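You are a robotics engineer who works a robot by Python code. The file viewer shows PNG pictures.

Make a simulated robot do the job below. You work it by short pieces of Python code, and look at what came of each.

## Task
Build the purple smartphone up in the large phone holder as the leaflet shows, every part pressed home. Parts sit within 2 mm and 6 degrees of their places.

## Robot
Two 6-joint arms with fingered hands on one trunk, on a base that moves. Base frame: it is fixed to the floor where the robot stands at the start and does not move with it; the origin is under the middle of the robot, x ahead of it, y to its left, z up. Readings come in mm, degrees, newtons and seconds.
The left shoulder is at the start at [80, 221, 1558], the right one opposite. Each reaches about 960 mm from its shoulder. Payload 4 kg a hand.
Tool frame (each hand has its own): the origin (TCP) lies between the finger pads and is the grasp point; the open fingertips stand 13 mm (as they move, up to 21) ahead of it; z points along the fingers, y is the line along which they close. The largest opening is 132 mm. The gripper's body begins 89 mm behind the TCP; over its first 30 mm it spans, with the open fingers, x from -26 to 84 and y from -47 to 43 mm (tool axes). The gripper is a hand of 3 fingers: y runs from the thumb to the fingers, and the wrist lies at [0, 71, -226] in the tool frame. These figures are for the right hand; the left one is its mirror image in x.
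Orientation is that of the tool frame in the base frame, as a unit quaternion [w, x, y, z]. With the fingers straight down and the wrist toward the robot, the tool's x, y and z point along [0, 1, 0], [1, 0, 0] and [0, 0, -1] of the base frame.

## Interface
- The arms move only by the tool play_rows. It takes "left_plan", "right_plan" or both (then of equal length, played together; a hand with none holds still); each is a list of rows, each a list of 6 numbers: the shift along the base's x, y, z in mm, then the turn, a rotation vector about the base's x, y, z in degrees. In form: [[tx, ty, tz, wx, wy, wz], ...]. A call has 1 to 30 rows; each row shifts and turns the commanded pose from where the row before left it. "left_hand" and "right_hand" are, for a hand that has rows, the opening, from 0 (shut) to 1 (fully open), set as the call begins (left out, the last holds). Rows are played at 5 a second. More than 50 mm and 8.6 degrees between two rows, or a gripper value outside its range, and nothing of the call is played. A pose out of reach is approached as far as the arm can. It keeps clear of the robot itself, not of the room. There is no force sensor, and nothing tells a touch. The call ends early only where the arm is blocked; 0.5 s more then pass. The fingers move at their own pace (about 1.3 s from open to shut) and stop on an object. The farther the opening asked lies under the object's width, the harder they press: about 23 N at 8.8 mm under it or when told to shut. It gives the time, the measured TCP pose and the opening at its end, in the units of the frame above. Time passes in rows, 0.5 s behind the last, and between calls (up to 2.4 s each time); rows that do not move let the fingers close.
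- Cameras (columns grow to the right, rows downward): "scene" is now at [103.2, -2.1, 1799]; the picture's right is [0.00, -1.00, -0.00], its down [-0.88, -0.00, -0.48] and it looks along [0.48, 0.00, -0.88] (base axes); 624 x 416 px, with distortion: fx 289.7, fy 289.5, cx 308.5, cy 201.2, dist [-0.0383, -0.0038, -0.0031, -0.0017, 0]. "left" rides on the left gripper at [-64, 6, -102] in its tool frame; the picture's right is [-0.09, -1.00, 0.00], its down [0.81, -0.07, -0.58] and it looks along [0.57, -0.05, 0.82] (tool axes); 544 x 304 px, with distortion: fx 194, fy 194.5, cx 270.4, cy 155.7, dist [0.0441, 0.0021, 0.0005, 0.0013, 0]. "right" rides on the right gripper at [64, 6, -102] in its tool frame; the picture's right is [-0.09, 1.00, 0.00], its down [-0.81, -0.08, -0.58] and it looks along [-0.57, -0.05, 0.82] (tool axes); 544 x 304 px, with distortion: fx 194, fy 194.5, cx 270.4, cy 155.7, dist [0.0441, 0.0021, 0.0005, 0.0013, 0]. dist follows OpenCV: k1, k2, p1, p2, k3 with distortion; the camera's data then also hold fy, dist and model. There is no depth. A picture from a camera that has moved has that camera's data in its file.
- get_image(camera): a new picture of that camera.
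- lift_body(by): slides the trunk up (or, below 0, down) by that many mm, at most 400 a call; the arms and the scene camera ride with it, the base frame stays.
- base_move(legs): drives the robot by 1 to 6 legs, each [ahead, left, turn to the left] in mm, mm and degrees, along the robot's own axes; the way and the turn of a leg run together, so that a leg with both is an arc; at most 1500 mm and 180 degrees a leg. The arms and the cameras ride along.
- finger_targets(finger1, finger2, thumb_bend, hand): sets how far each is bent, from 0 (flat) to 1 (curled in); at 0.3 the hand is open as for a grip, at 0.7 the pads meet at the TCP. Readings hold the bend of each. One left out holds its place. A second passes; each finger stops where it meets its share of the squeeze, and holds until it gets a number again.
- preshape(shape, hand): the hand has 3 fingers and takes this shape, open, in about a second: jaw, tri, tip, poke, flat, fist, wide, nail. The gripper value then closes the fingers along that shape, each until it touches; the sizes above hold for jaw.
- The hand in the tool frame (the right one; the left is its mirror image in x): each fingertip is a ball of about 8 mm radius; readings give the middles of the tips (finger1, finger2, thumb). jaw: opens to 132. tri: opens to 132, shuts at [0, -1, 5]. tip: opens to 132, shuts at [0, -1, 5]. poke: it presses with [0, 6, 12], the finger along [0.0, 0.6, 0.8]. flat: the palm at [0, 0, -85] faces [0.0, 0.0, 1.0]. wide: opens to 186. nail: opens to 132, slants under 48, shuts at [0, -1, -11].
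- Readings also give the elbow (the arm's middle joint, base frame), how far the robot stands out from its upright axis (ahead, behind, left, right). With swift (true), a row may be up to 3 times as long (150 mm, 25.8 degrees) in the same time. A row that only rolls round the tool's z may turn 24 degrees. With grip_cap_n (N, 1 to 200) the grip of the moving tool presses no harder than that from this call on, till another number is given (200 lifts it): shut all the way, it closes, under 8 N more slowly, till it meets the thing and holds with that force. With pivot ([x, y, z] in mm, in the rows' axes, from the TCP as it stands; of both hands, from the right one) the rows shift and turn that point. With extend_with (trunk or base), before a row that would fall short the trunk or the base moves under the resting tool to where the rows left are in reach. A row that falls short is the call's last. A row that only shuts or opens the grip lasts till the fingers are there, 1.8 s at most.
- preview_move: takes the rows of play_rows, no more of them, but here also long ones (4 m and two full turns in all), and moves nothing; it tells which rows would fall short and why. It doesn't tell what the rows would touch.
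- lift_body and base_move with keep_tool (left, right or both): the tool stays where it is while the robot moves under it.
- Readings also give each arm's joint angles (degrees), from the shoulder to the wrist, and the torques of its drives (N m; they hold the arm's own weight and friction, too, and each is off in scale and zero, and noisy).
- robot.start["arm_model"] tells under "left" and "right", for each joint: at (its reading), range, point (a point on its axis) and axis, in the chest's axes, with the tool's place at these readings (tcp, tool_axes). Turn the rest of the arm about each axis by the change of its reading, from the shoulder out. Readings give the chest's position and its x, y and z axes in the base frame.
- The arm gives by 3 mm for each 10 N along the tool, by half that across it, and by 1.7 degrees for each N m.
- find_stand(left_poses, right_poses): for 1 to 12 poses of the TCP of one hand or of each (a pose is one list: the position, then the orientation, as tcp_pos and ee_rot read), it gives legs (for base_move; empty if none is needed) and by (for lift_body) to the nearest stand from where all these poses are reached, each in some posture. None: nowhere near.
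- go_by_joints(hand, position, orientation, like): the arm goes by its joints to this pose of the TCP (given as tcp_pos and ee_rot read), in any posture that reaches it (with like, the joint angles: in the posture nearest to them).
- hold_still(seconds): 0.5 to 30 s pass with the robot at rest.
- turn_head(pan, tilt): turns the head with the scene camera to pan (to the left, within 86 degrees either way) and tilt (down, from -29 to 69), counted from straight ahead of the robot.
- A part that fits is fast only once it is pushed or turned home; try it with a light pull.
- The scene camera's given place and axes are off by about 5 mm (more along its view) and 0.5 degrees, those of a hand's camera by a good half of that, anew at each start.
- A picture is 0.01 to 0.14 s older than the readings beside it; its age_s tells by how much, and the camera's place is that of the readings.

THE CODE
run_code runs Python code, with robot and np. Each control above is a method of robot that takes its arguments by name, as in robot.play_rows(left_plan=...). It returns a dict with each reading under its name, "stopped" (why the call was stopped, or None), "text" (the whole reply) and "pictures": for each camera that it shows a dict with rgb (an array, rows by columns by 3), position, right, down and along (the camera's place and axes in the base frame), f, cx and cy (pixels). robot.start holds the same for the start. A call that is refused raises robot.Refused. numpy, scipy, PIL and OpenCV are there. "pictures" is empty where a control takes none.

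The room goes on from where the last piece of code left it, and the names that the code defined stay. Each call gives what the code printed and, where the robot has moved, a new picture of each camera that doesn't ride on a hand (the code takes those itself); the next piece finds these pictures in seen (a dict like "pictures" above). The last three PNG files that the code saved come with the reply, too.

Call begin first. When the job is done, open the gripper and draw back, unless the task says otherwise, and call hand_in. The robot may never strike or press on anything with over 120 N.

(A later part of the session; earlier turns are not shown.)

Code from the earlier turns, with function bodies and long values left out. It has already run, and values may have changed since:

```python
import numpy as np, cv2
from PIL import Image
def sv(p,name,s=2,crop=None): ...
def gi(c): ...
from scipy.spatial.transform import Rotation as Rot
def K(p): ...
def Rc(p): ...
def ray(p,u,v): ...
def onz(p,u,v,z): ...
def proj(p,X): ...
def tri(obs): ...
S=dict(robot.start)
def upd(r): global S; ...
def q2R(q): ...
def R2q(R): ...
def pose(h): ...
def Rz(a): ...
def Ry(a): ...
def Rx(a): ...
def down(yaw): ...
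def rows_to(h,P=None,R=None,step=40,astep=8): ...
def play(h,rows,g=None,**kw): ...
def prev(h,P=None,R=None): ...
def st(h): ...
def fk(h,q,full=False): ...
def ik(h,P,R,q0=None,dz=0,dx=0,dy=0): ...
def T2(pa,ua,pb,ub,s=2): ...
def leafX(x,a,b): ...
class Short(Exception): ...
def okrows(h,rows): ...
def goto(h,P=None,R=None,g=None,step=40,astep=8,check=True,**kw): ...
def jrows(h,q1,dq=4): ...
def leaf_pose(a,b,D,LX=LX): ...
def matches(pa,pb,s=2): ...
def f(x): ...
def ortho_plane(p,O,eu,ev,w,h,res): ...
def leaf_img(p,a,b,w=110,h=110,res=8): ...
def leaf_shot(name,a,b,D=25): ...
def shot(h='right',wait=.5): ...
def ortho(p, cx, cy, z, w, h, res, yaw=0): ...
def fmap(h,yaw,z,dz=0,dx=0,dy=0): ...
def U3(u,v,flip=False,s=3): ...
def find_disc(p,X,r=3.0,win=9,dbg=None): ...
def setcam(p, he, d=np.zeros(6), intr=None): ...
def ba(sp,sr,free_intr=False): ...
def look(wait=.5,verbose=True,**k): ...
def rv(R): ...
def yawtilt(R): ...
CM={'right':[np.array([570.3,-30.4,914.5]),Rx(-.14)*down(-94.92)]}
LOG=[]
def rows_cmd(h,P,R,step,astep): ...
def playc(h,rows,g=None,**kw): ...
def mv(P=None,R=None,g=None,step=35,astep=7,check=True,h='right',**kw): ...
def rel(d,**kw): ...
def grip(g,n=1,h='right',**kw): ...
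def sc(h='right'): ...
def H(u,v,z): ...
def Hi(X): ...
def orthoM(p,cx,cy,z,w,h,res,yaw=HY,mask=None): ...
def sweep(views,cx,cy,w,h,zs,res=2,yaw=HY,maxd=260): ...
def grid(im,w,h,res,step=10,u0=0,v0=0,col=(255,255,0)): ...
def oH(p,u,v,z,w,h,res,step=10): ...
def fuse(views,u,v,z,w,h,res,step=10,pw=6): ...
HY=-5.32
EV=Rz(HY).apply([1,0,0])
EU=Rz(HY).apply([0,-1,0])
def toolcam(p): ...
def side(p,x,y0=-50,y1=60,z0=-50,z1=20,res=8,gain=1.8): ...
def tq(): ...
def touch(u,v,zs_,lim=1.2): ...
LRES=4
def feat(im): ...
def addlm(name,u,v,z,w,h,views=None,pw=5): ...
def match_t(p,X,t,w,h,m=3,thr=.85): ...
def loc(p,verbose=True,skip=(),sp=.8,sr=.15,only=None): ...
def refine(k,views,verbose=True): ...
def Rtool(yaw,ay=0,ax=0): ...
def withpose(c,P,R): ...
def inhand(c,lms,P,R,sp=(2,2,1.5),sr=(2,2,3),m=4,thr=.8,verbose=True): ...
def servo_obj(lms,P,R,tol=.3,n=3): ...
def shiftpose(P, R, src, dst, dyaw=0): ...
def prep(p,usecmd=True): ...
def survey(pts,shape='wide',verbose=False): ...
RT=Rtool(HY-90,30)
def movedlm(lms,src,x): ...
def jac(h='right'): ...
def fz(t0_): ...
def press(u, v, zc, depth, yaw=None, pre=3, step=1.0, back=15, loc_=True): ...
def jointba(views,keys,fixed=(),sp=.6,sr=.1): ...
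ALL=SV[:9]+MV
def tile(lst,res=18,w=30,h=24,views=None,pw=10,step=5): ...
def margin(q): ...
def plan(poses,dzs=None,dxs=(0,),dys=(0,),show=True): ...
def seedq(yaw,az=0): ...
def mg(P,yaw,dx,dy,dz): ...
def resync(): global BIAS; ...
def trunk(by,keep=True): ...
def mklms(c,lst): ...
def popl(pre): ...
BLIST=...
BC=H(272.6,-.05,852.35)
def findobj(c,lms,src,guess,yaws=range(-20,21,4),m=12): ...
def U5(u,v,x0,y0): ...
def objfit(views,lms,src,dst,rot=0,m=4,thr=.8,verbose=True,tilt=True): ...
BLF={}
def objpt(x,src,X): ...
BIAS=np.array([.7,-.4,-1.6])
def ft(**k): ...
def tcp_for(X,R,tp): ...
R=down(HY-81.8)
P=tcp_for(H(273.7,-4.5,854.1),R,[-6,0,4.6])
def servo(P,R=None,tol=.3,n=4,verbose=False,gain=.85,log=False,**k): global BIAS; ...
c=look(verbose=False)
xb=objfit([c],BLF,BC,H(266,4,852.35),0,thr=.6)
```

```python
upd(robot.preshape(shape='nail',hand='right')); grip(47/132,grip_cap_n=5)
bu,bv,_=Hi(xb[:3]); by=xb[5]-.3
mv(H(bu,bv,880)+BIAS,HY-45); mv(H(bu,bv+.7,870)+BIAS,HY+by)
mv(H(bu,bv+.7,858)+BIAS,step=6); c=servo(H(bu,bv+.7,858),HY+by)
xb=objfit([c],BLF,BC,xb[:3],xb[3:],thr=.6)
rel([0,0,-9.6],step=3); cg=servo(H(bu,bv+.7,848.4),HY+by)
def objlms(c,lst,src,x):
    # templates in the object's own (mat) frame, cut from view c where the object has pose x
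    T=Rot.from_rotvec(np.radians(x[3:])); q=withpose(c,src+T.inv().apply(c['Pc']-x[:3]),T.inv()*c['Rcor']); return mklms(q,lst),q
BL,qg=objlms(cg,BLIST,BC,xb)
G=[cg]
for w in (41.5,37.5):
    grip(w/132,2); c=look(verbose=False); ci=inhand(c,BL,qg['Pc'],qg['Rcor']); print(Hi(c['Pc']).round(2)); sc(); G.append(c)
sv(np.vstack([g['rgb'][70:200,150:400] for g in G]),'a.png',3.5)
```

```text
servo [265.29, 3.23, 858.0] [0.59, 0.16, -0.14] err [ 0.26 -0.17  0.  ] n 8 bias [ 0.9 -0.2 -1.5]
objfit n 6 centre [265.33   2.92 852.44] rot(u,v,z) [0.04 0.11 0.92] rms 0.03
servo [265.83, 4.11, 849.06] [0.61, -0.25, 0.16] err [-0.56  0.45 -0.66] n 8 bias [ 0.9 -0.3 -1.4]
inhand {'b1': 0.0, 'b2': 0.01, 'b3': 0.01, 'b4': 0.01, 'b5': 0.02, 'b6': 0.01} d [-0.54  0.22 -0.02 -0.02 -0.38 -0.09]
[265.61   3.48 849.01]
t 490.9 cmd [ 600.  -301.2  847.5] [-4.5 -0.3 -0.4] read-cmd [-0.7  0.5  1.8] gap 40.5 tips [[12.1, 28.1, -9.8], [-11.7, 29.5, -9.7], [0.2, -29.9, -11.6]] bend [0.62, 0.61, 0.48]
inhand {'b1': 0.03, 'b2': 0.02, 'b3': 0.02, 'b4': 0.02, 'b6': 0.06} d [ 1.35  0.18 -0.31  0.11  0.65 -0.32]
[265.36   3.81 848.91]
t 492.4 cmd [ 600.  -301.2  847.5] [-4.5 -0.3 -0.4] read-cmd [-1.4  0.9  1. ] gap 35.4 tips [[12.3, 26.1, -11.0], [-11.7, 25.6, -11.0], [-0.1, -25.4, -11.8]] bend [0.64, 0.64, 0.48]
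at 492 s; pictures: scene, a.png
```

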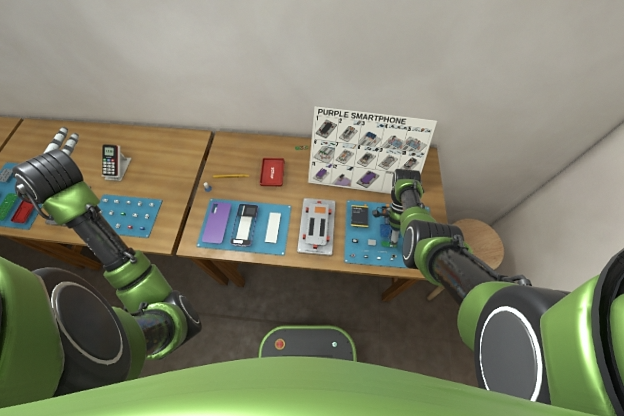

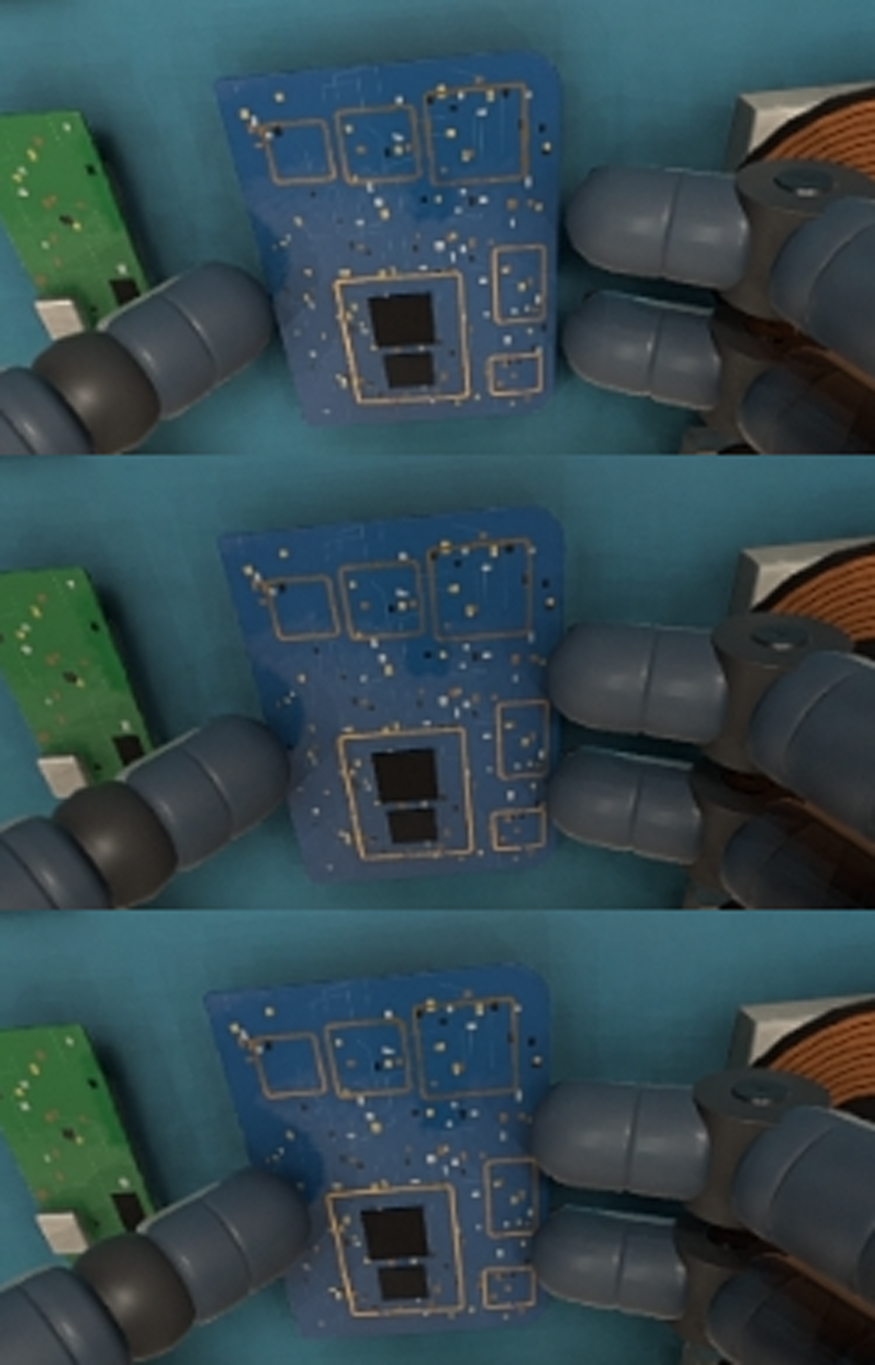

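```python
G=[]
for dz in (1.5,1.5,1.5):
    rel([0,0,dz]); c=look(verbose=False); ci=inhand(c,BL,qg['Pc'],qg['Rcor'],sp=(3,3,3),sr=(6,6,4),thr=.7); print(Hi(c['Pc']).round(2)); sc(); G.append(c)
    objfit([c],BL,BC,xb[:3],xb[3:],thr=.7)
sv(np.vstack([g['rgb'][70:200,150:400] for g in G]),'a.png',3.5)
```

```text
inhand {'b1': 0.04, 'b2': 0.05, 'b3': 0.01, 'b4': 0.07, 'b5': 0.08, 'b6': 0.01} d [ 1.57  0.21 -0.07  0.32  1.03 -0.38]
[266.16   4.18 849.97]
t 493.5 cmd [ 600.  -301.2  849. ] [-4.5 -0.3 -0.4] read-cmd [-1.5  0.5  0.8] gap 35.0 tips [[12.6, 24.7, -11.2], [-11.7, 25.6, -11.0], [0.6, -26.9, -11.4]] bend [0.64, 0.64, 0.48]
objfit n 6 centre [266.05   1.36 853.34] rot(u,v,z) [ 1.41 -0.1   1.25] rms 0.04
inhand {'b1': 0.04, 'b2': 0.05, 'b3': 0.01, 'b4': 0.07, 'b5': 0.07, 'b6': 0.01} d [ 1.57  0.2  -0.07  0.32  1.04 -0.38]
[265.9    4.47 851.02]
t 494.4 cmd [ 600.  -301.2  850.5] [-4.5 -0.3 -0.4] read-cmd [-1.2  0.7  1.4] gap 35.0 tips [[12.6, 24.7, -11.2], [-11.7, 25.6, -11.0], [0.6, -26.9, -11.4]] bend [0.64, 0.64, 0.48]
objfit n 6 centre [265.81   1.66 854.36] rot(u,v,z) [ 1.41 -0.1   1.25] rms 0.03
inhand {'b1': 0.03, 'b2': 0.05, 'b3': 0.0, 'b4': 0.07, 'b5': 0.07, 'b6': 0.02} d [ 1.58  0.2  -0.06  0.33  1.03 -0.38]
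[265.7    3.63 853.  ]
t 495.4 cmd [ 600.  -301.2  852. ] [-4.5 -0.3 -0.4] read-cmd [-1.5  0.4  0.1] gap 35.0 tips [[12.6, 24.7, -11.2], [-11.7, 25.6, -11.0], [0.6, -26.9, -11.4]] bend [0.64, 0.64, 0.48]
objfit n 6 centre [265.62   0.8  856.31] rot(u,v,z) [ 1.46 -0.14  1.31] rms 0.03
at 495 s; pictures: scene, a.png
```

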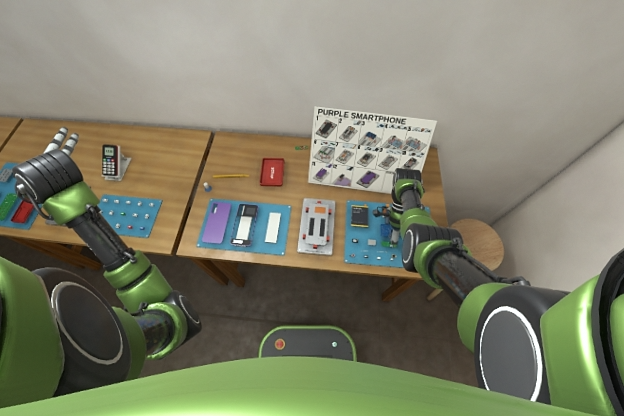

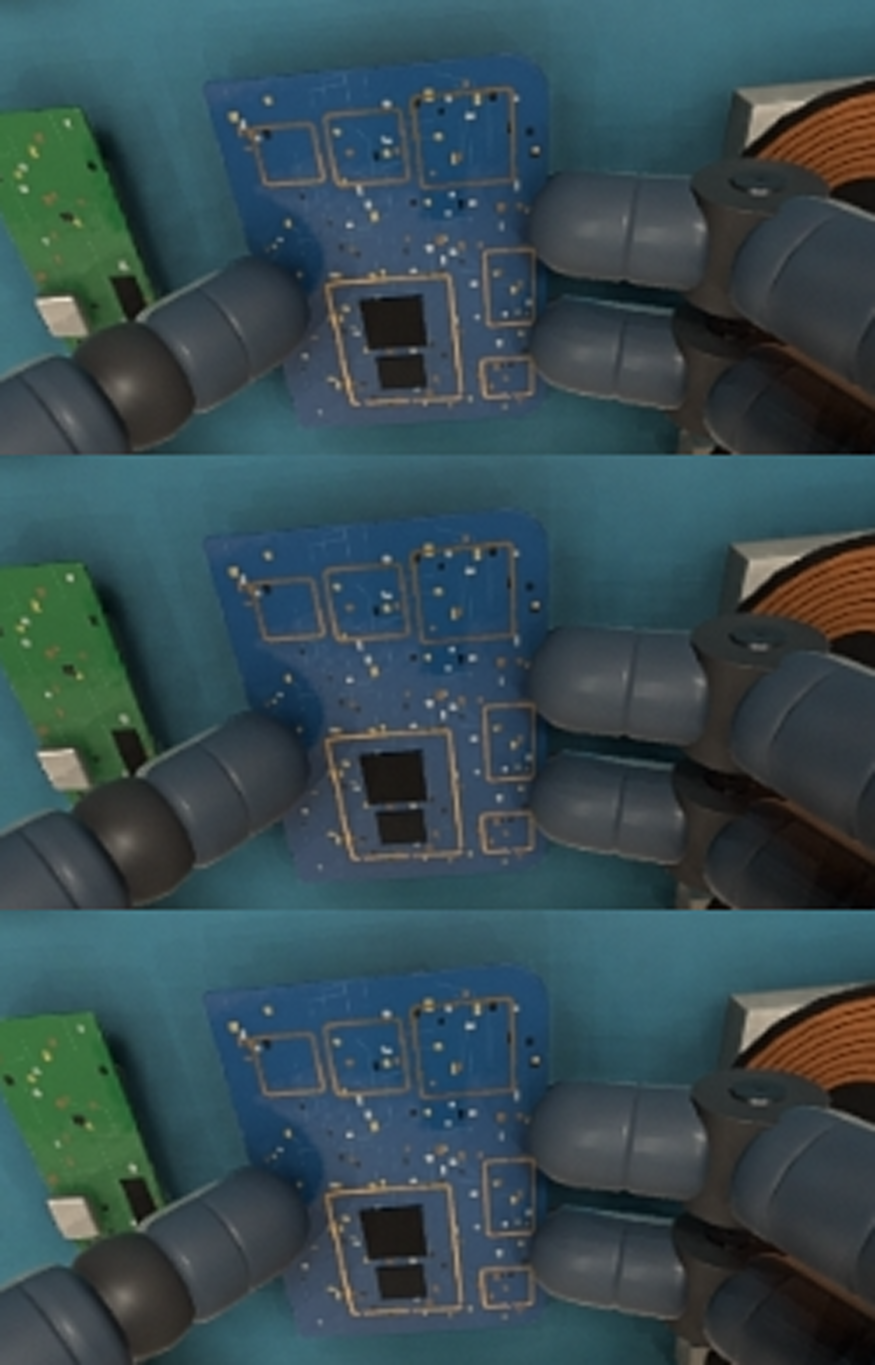

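```python
def marg_now(P,R,dz=0):
    q,e=ik('right',P,R,None,dz); return (margin(q) if e<1 else -50-e),q
def travel(P,R=None,step=15,minm=1.0):
    # straight line in short legs; moves the trunk (tool kept) when the next leg needs it
    if isinstance(R,(int,float)): R=down(R)
    P0,R0_=CM['right'][0].copy(),CM['right'][1]; P=np.array(P,float) if P is not None else P0; R=R0_ if R is None else R
    w=(R*R0_.inv()).as_rotvec(); n=int(max(1,np.ceil(np.linalg.norm(P-P0)/20),np.ceil(np.degrees(np.linalg.norm(w))/12)))
    W=[(P0+(P-P0)*i/n,Rot.from_rotvec(w*i/n)*R0_) for i in range(n+1)]
    def run(i,dz):
        q=np.array(S['right_joint angles'],float); j=i-1; mm=1e9
        for k in range(i,n+1):
            q,e=ik('right',W[k][0],W[k][1],q,dz)
            m=margin(q) if e<1 else -99
            if m<minm and k>i or e>=1: break
            j=k; mm=min(mm,m)
        return j,mm
    i=0
    while i<n:
        j,mm=run(i,0)
        if j<n:
            up=1586-S['chest position'][2]
            opts=[(run(i,dz),dz) for dz in np.arange(min(up,100),-130,-10)]
            (jb,mb),dz=max(opts,key=lambda o:(o[0][0],min(o[0][1],12)-abs(o[1])*.02))
            if jb>j and abs(dz)>3 and (j<=i or jb==n): trunk(dz); j=jb
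            if j<=i: raise Short('no way from leg %d of %d'%(i,n))
        mv(W[j][0],W[j][1],step=step,astep=5); i=j
rel([0,0,10],step=4); rel([0,0,17],step=6); c=look(verbose=False); ci=inhand(c,BL,qg['Pc'],qg['Rcor'],sp=(3,3,3),sr=(6,6,4),thr=.7)
BT=H(.15,54.7,867.0)
P,R=shiftpose(ci['Pc'],ci['Rcor'],BC,BT+[0,0,14],.3); print(Hi(P),yawtilt(R))
travel(H(60,20,P[2])+BIAS,R); sc()
travel(P+BIAS,R); st('right')
c=look(); ci=inhand(c,BL,qg['Pc'],qg['Rcor'],sp=(3,3,3),sr=(6,6,4),thr=.7)
sv(c,'a.png',3)
```

```text
inhand {'b1': 0.03, 'b2': 0.04, 'b3': 0.01, 'b4': 0.07, 'b5': 0.07, 'b6': 0.02} d [ 1.59  0.19 -0.05  0.3   1.16 -0.37]
[  0.31678365  57.4463821  877.57154587] [-5.70025231 -0.04941221  1.37110143]
trunk 1573.9 -> 1548.3 read-cmd [0.1 0.  1.4]
t 503.8 cmd [635.  -97.9 876.2] [-5.7 -0.   1.4] read-cmd [-0.9  0.8  2.1] gap 35.0 tips [[12.6, 24.7, -11.2], [-11.7, 25.6, -11.0], [0.6, -26.9, -11.4]] bend [0.64, 0.64, 0.48]
trunk 1548.3 -> 1534.5 read-cmd [-1.   0.8  2.4]
trunk 1534.6 -> 1517.3 read-cmd [-1.  -1.1  1.1]
trunk 1515.5 -> 1497.1 read-cmd [ 0.9 -1.6  1.4]
Traceback (most recent call last):
  File "code71", line 32, in <module>
    travel(P+BIAS,R); st('right')
    ~~~~~~^^^^^^^^^^
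  File "code71", line 26, in travel
    if j<=i: raise Short('no way from leg %d of %d'%(i,n))
             ^^^^^^^^^^^^^^^^^^^^^^^^^^^^^^^^^^^^^^^^^^^^^
Short: no way from leg 3 of 4
at 510 s; pictures: scene
```

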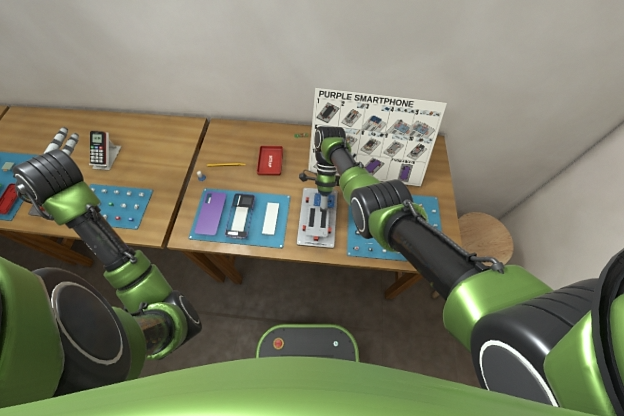

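```python
st('right'); c=look(); ci=inhand(c,BL,qg['Pc'],qg['Rcor'],sp=(3,3,3),sr=(6,6,4),thr=.7)
for dx,dy in ((0,0),(30,0),(60,0),(30,60),(60,60)):
    print(dx,dy,end=' '); plan([(P,R),(P-[0,0,15],R)],dzs=np.arange(-40,85,8),dxs=(dx,),dys=(dy,))
sv(c,'a.png',3)
```

```text
right t 510.2 [669.7 -58.2 875.9] rv [-0.4  1.9 -6.2] gap 35.0 J [-15.1, 42.7, 0.0, 28.7, 14.7, -110.5, 21.6] chestz 1497.2
loc {'rTL': 0.17, 'frS1': 0.04, 'frS2': 0.13, 'bat4': 0.39, 'bat5': 0.27, 'spk': 0.15} d [ 0.8  -1.43 -0.97 -0.03  0.05 -0.03]
inhand {'b1': 0.03, 'b2': 0.04, 'b3': 0.01, 'b4': 0.05, 'b5': 0.06, 'b6': 0.02} d [ 1.53  0.18  0.04  0.25  1.3  -0.25]
0 0 [(np.float64(0.7), -32, 0, 0, [[32.0, -115.0, 23.0], [23.0, -109.0, 22.0]]), (np.float64(-8.0), -24, 0, 0, [[28.0, -112.0, 23.0], [14.0, -104.0, 20.0]]), (-53.4, -16, 0, 0, [[22.0, -108.0, 22.0], [14.0, -102.0, 20.0]])]
30 0 [(np.float64(3.7), 8, 30, 0, [[35.0, -112.0, 23.0], [26.0, -106.0, 22.0]]), (np.float64(1.8), 0, 30, 0, [[38.0, -114.0, 24.0], [31.0, -109.0, 23.0]]), (np.float64(-6.5), 16, 30, 0, [[30.0, -109.0, 23.0], [16.0, -101.0, 20.0]])]
60 0 [(np.float64(7.5), 40, 60, 0, [[38.0, -109.0, 24.0], [29.0, -105.0, 22.0]]), (np.float64(5.0), 32, 60, 0, [[41.0, -112.0, 24.0], [34.0, -107.0, 23.0]]), (np.float64(2.0), 24, 60, 0, [[44.0, -114.0, 25.0], [38.0, -110.0, 24.0]])]
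30 60 [(np.float64(4.3), 24, 30, 60, [[36.0, -112.0, 17.0], [28.0, -107.0, 16.0]]), (np.float64(0.9), 16, 30, 60, [[40.0, -114.0, 18.0], [33.0, -110.0, 17.0]]), (np.float64(-1.0), 32, 30, 60, [[32.0, -110.0, 17.0], [21.0, -103.0, 15.0]])]
60 60 [(np.float64(7.8), 56, 60, 60, [[39.0, -110.0, 17.0], [31.0, -105.0, 16.0]]), (np.float64(4.5), 48, 60, 60, [[42.0, -112.0, 18.0], [35.0, -108.0, 17.0]]), (np.float64(2.6), 64, 60, 60, [[35.0, -107.0, 17.0], [25.0, -101.0, 16.0]])]
at 511 s; pictures: scene, a.png
```

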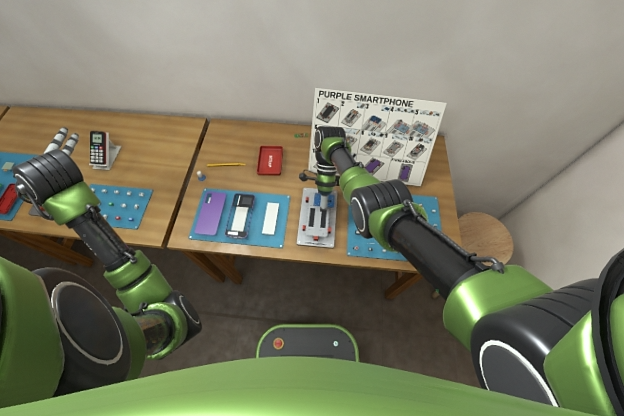

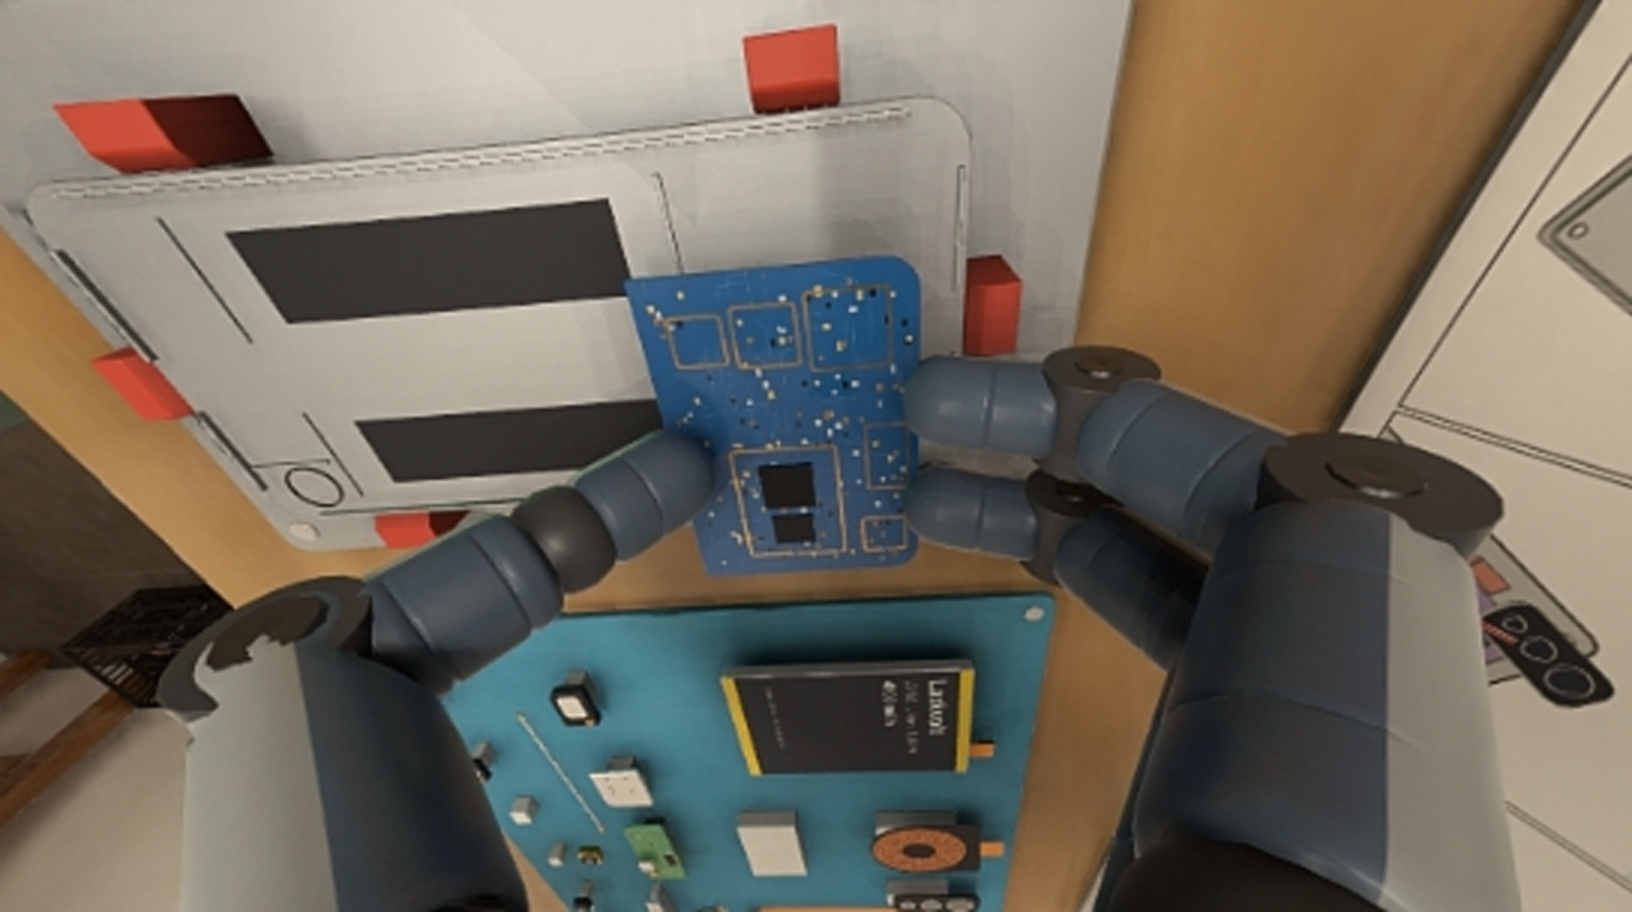

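```python
def base(dx,dy=0,turn=0):
    a=np.array(S['robot x, y, heading']); r=upd(robot.base_move(legs=[[float(dx),float(dy),float(turn)]])); print('base',a,'->',S['robot x, y, heading']); resync(); return r
travel(CM['right'][0]+[-55,12,3]); st('right')
base(50); st('right'); sc()
c=look(sp=2,sr=.3); print(Hi(c['Pc']),CM['right'][0]-c['Pc']); BIAS=CM['right'][0]-c['Pc']
ci=inhand(c,BL,qg['Pc'],qg['Rcor'],sp=(3,3,3),sr=(6,6,4),thr=.7)
P,R=shiftpose(ci['Pc'],ci['Rcor'],BC,BT+[0,0,10],.3)
plan([(P,R),(P-[0,0,12],R)],dzs=np.arange(-40,60,8))
```

```text
trunk 1497.2 -> 1523.0 read-cmd [ 1.6 -1.4 -0.7]
right t 514.2 [612.5 -45.9 879.6] rv [-0.2  1.7 -6.2] gap 38.1 J [-18.0, 29.6, 0.0, 47.8, 17.3, -115.5, 26.3] chestz 1523.4
base [93.9 -3.8 -0.2] -> [138.4, 0.8, -0.1]
right t 516.6 [663.2 -45.4 879.7] rv [-0.3  1.8 -6.2] gap 38.1 J [-18.0, 29.5, 0.0, 48.0, 17.3, -115.6, 26.3] chestz 1523.2
t 516.6 cmd [662.9 -45.1 879.8] [-6.1 -0.1  1.8] read-cmd [ 0.3 -0.3 -0.1] gap 38.1 tips [[11.3, 26.4, -10.8], [-11.7, 25.6, -11.0], [0.1, -28.6, -12.2]] bend [0.63, 0.63, 0.48]
loc {'rTL': 0.15, 'frS1': 0.06, 'frS2': 0.16, 'frR': 0.11, 'bat4': 0.11, 'bat5': 0.33, 'spk': 0.18} d [-0.78  0.12  0.02  0.16 -0.02  0.03]
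[  5.18229383  42.43802887 879.91073798] [ 1.31529261 -0.01444329 -0.12230304]
inhand {} d [0. 0. 0. 0. 0. 0.]
[(np.float64(8.8), 8, 0, 0, [[37.0, -109.0, 23.0], [31.0, -105.0, 22.0]]), (np.float64(6.3), 0, 0, 0, [[40.0, -111.0, 24.0], [35.0, -107.0, 23.0]]), (np.float64(3.3), -8, 0, 0, [[43.0, -113.0, 25.0], [39.0, -110.0, 24.0]])]
at 517 s; pictures: scene
```

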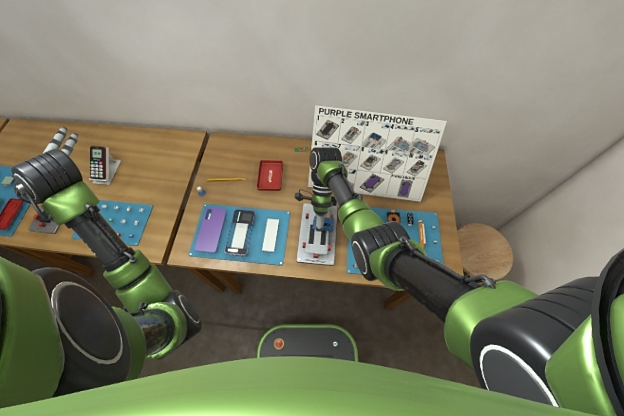

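```python
sv(c,'a.png',3); print([ (l[0],l[1].round(1),l[2].round(1)) for l in LOG[-6:]])
```

```text
[(503.8, array([635. , -97.9, 876.2]), array([-0.9,  0.8,  2.1])), (506.3, array([645.7, -83.9, 876.2]), array([0.6, 0.1, 0.9])), (508.4, array([656.4, -69.9, 876.2]), array([ 0.4, -1.4,  1.6])), (510.2, array([667.1, -55.9, 876.2]), array([ 2.6, -2.3, -0.3])), (511.9, array([648.8, -51.9, 877.2]), array([ 1.9, -1.5, -0.4])), (514.2, array([612.1, -43.9, 879.2]), array([ 0.4, -2. ,  0.4]))]
at 517 s; pictures: a.png
```

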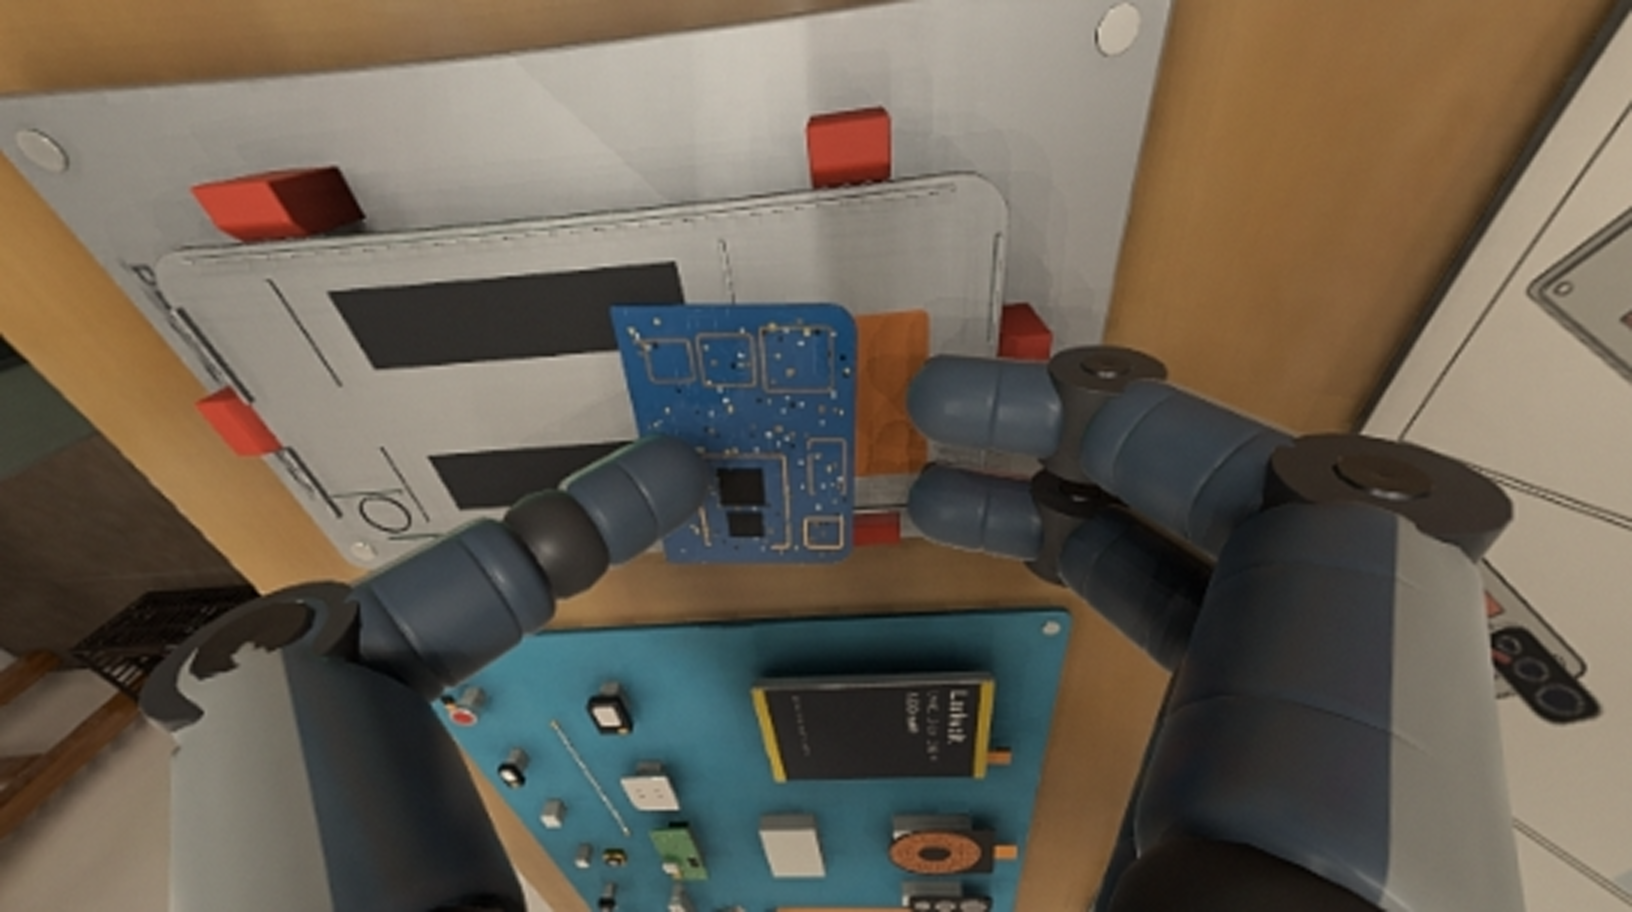

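```python
trunk(20); travel(H(10,30,900)+BIAS,HY-90,step=25); trunk(15)
V=survey([(10,30,895,RT),(-30,50,897,RT),(45,30,897,RT),(0,80,895,RT)])
BIAS=np.mean([c['cmd']-c['Pc'] for c in V],0)
BLA={'all':dict(X=H(272,0,853.55),w=56,h=36,t=feat(fuse(ALL,272,0,853.55,56,36,LRES,0,6)))}
P_,y_=findobj(V[0],BLA,BC,H(17,34,868),range(-12,13,2),14); xb=objfit(V,BLF,BC,P_,y_,thr=.65)
for u,v in((238,24.6),(307.2,24.6),(238,-24.7),(307.2,-24.7)): print(Hi(objpt(xb,BC,H(u,v,852.35))).round(1))
Image.fromarray(fuse(V,5,35,868.5,120,120,8,10,pw=4)).save('a.png')
```

```text
trunk 1524.5 -> 1542.7 read-cmd [-0.9  1.3 -1.5]
trunk 1542.2 -> 1556.5 read-cmd [-1.7 -0.3  0. ]
nfid [14, 10, 15, 6] cmd-vis [1.05 0.19 0.68]
findobj 0.82 -4 [ 15.7  26.6 868. ]
objfit n 16 centre [ 15.61  26.69 868.17] rot(u,v,z) [ 0.02 -0.61 -4.42] rms 0.1
[-17.   53.9 867.8]
[ 52.   48.6 868.6]
[-20.8   4.8 867.8]
[ 48.2  -0.6 868.5]
at 532 s; pictures: scene, a.png
```

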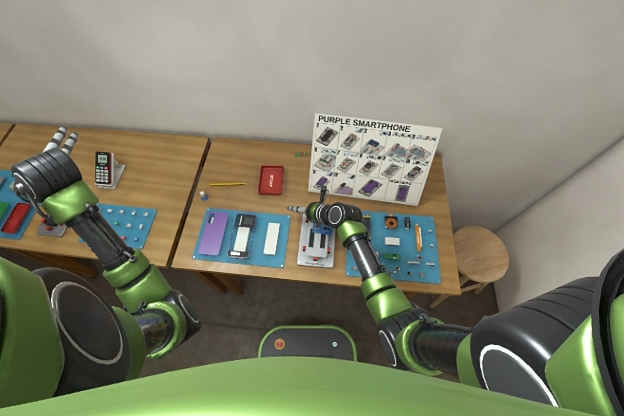

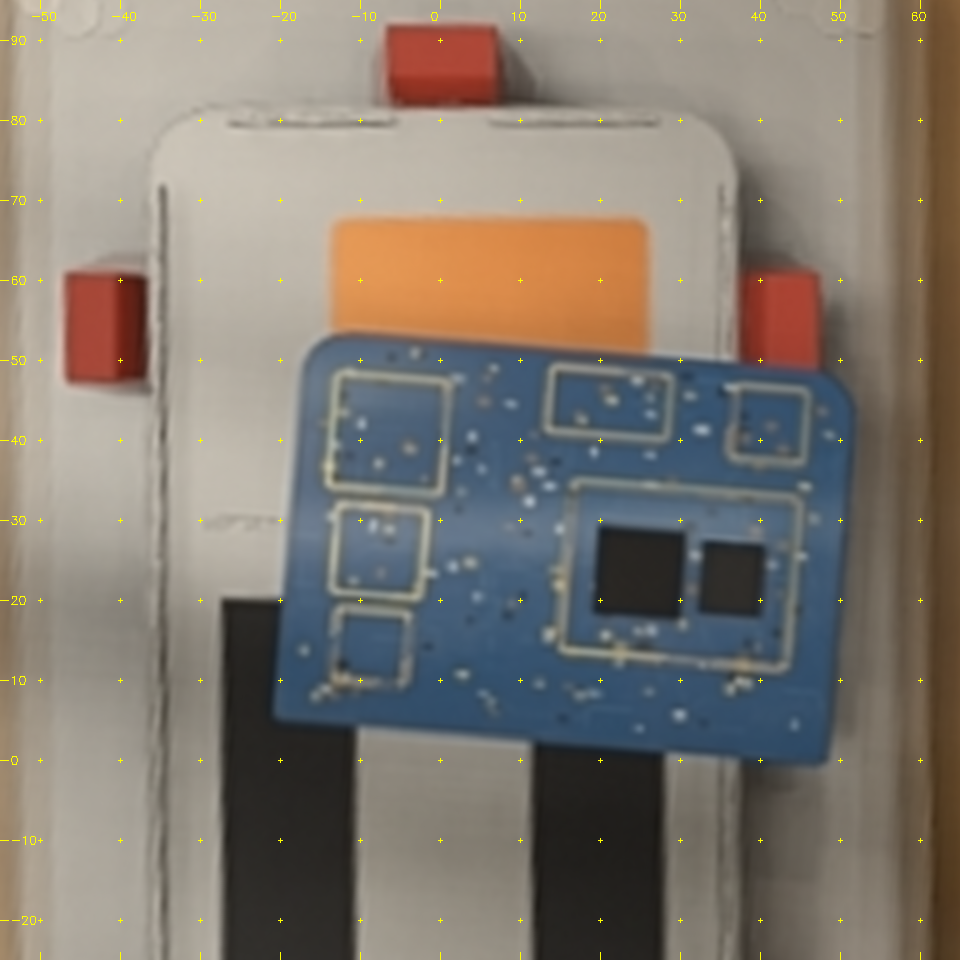

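```python
FO=popl('frO')
mv(H(8,27,905)+BIAS,HY-94.5); upd(robot.preshape(shape='jaw',hand='right')); grip(22/132,grip_cap_n=200)
R=Rtool(HY-94.5,0,0); mv(H(8,27,890)+BIAS,R); c=servo(H(8,27,888),R)
t0_=tq()
for z in (885,884,883,882,881.5):
    mv(H(8,27,z)+BIAS,check=False); c=look(verbose=False,wait=0,sp=2); print(z,Hi(c['Pc']).round(2),round(fz(t0_),1),np.array(S['right_fingertips'])[:,1:].ravel())
rel(-5*EU,step=2); c=look(verbose=False); print(Hi(c['Pc']).round(2))
xb2=objfit([c],BLF,BC,xb[:3]-2.5*EU,xb[3:],thr=.6); sv(c,'a.png',3)
```

```text
servo [7.78, 26.75, 887.7] [-94.48, 0.05, -0.19] err [ 0.23 -0.24  0.3 ] n 10 bias [1.1 0.3 1.2]
885 [  8.04  26.69 885.84] -0.5 [ 19.4   4.7  19.1   4.8 -19.7   4.1]
884 [  8.48  26.59 884.26] -0.7 [ 19.4   4.7  19.1   4.8 -19.7   4.1]
883 [  8.2   26.51 883.41] 0.2 [ 19.4   4.7  19.1   4.8 -19.7   4.1]
882 [  8.13  26.81 882.92] 2.1 [ 19.4   4.7  19.1   4.8 -19.7   4.1]
881.5 [  8.07  27.01 883.39] 3.1 [ 19.4   4.7  19.1   4.8 -19.7   4.1]
[  2.55  27.86 883.37]
no match
at 547 s; pictures: scene, a.png
```

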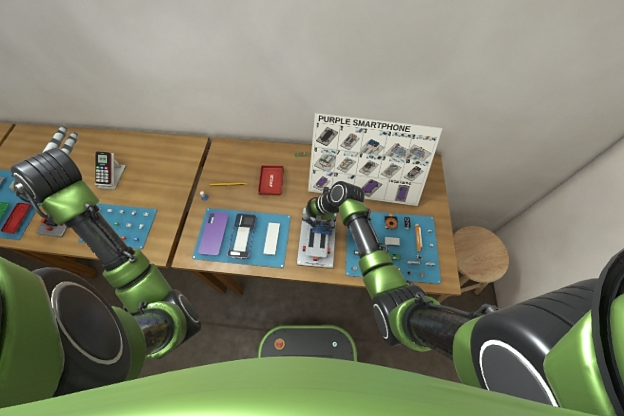

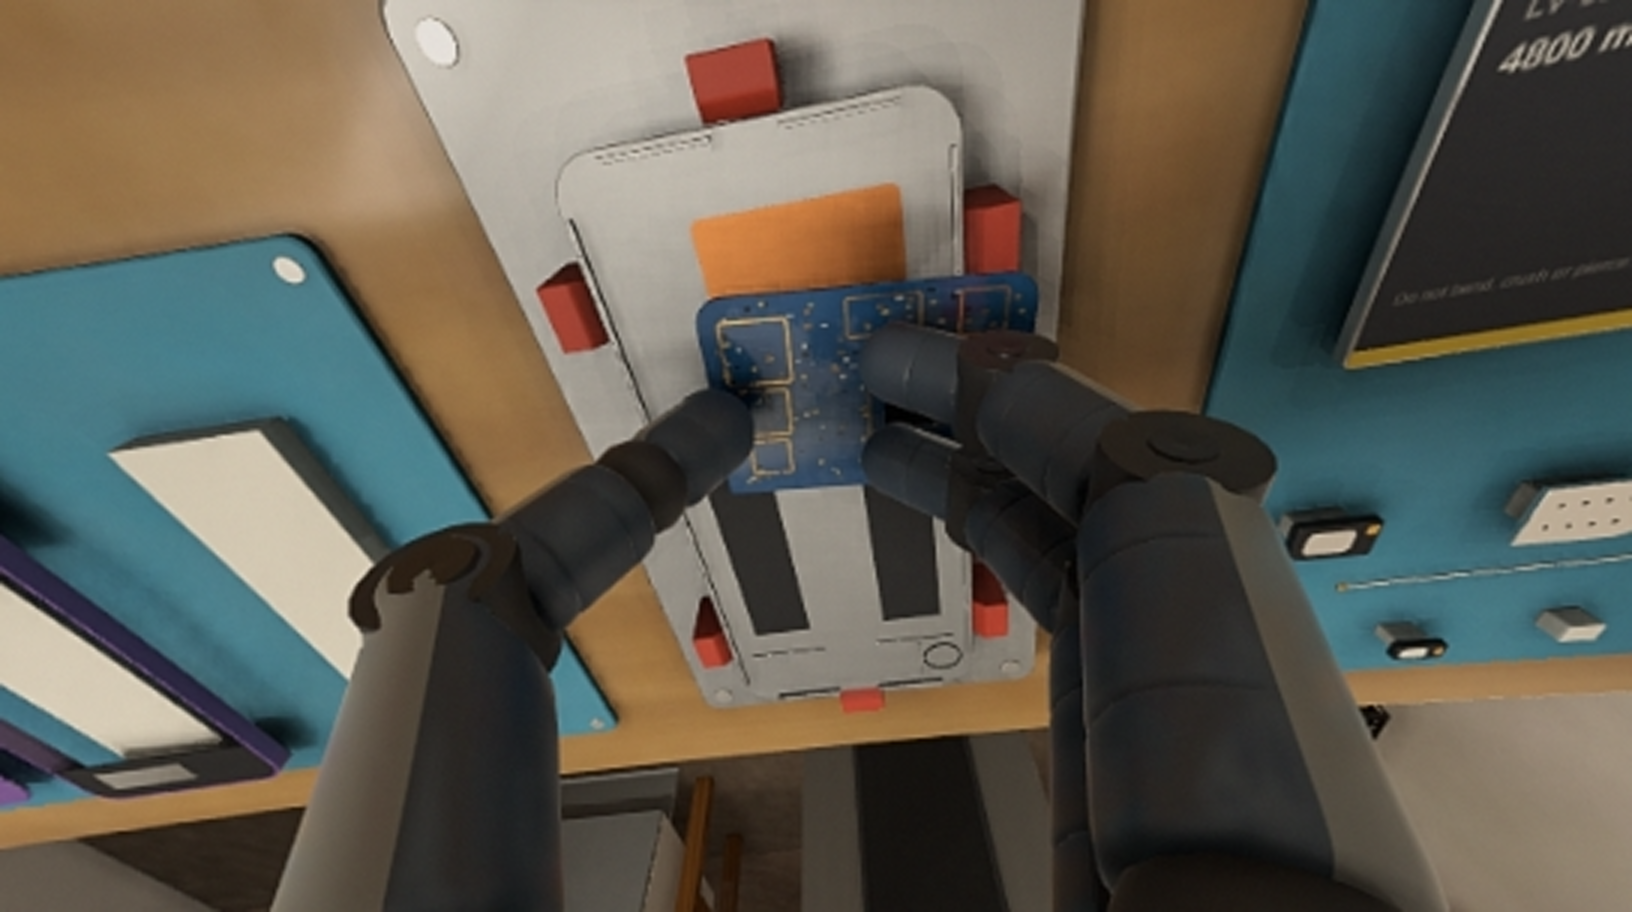

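```python
Image.fromarray(np.hstack([oH(V[0],10,35,869.3,100,80,8,10),oH(c,10,35,869.3,100,80,8,10)])).save('a.png')
```

```text
at 547 s; pictures: a.png
```

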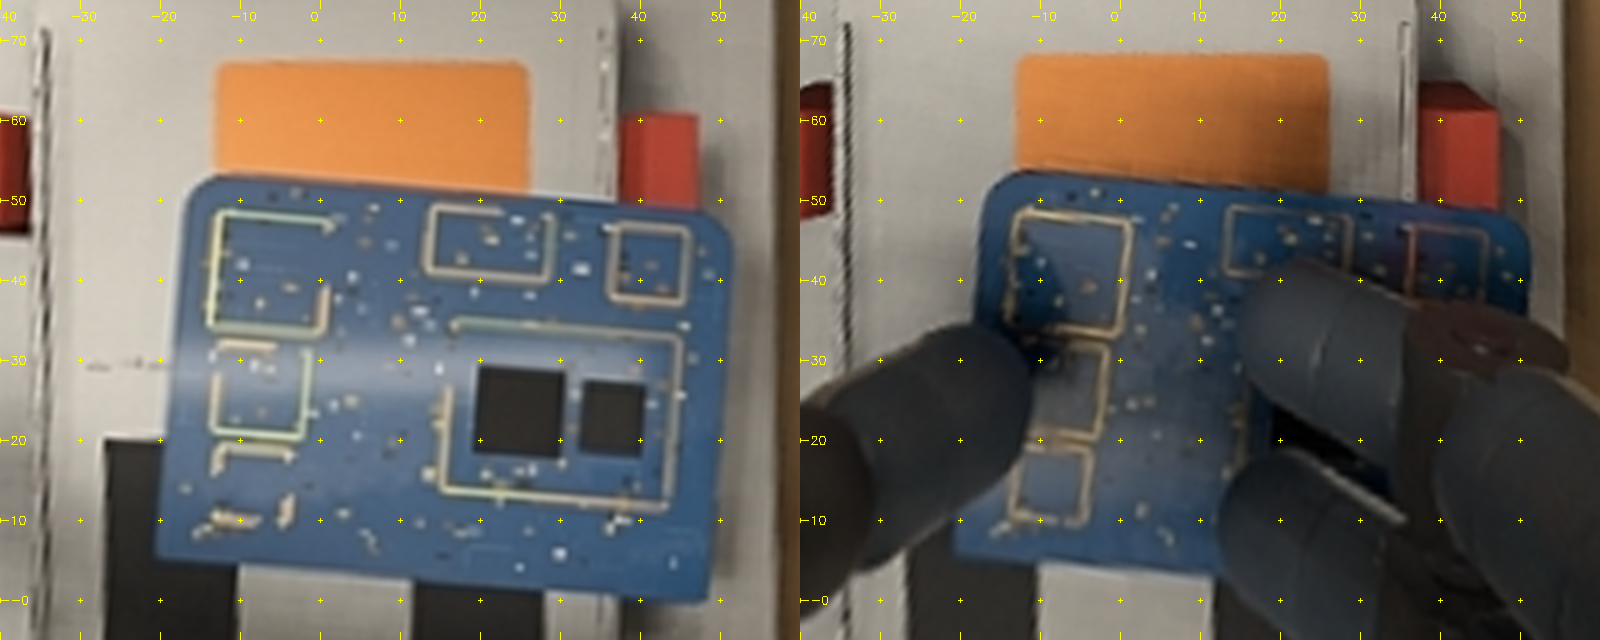

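```python
rel([0,0,18],step=8); upd(robot.preshape(shape='nail',hand='right')); grip(47/132,grip_cap_n=5)
bu,bv,_=Hi(xb[:3]); by=xb[5]-.3
Pg=xb[:3]+Rz(by).apply(EV)*1.8; Pg[2]=864.9
plan([(Pg,HY+by),(Pg+[0,0,12],HY+by),(H(0,57,864.7),HY),(H(0,57,876),HY)],dzs=np.arange(-60,30,6))
travel(np.r_[Pg[:2],882]+BIAS,HY-50,step=20); travel(np.r_[Pg[:2],877]+BIAS,HY+by,step=20); st('right')
c=servo(np.r_[Pg[:2],875],HY+by,verbose=False); print(c['res'])
xb=objfit([c],BLF,BC,xb[:3],xb[3:],thr=.6); sv(c,'a.png',3)
```

```text
[(np.float64(4.0), -18, 0, 0, [[47.0, -110.0, 27.0], [51.0, -112.0, 28.0], [26.0, -102.0, 21.0], [33.0, -106.0, 22.0]]), (np.float64(2.1), -24, 0, 0, [[49.0, -111.0, 28.0], [52.0, -114.0, 29.0], [30.0, -105.0, 22.0], [36.0, -108.0, 23.0]]), (np.float64(0.3), -30, 0, 0, [[51.0, -112.0, 28.0], [54.0, -115.0, 29.0], [34.0, -107.0, 23.0], [39.0, -110.0, 24.0]])]
right t 556.2 [646.9 -53.2 877.7] rv [  0.    0.  -10.1] gap 47.1 J [-17.3, 26.2, 0.0, 47.5, 18.2, -109.2, 27.9] chestz 1557.5
servo [15.58, 28.88, 875.16] [-4.72, -0.0, 0.01] err [-0.41 -0.13 -0.16] n 4 bias [ 1.3 -0.5  0.6]
{'frS2': 0.04, 'bat4': 0.6, 'bat5': 0.29, 'spk': 0.02}
objfit n 6 centre [ 15.14  26.99 868.15] rot(u,v,z) [-0.02 -0.56 -4.29] rms 0.03
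at 561 s; pictures: scene, a.png
```

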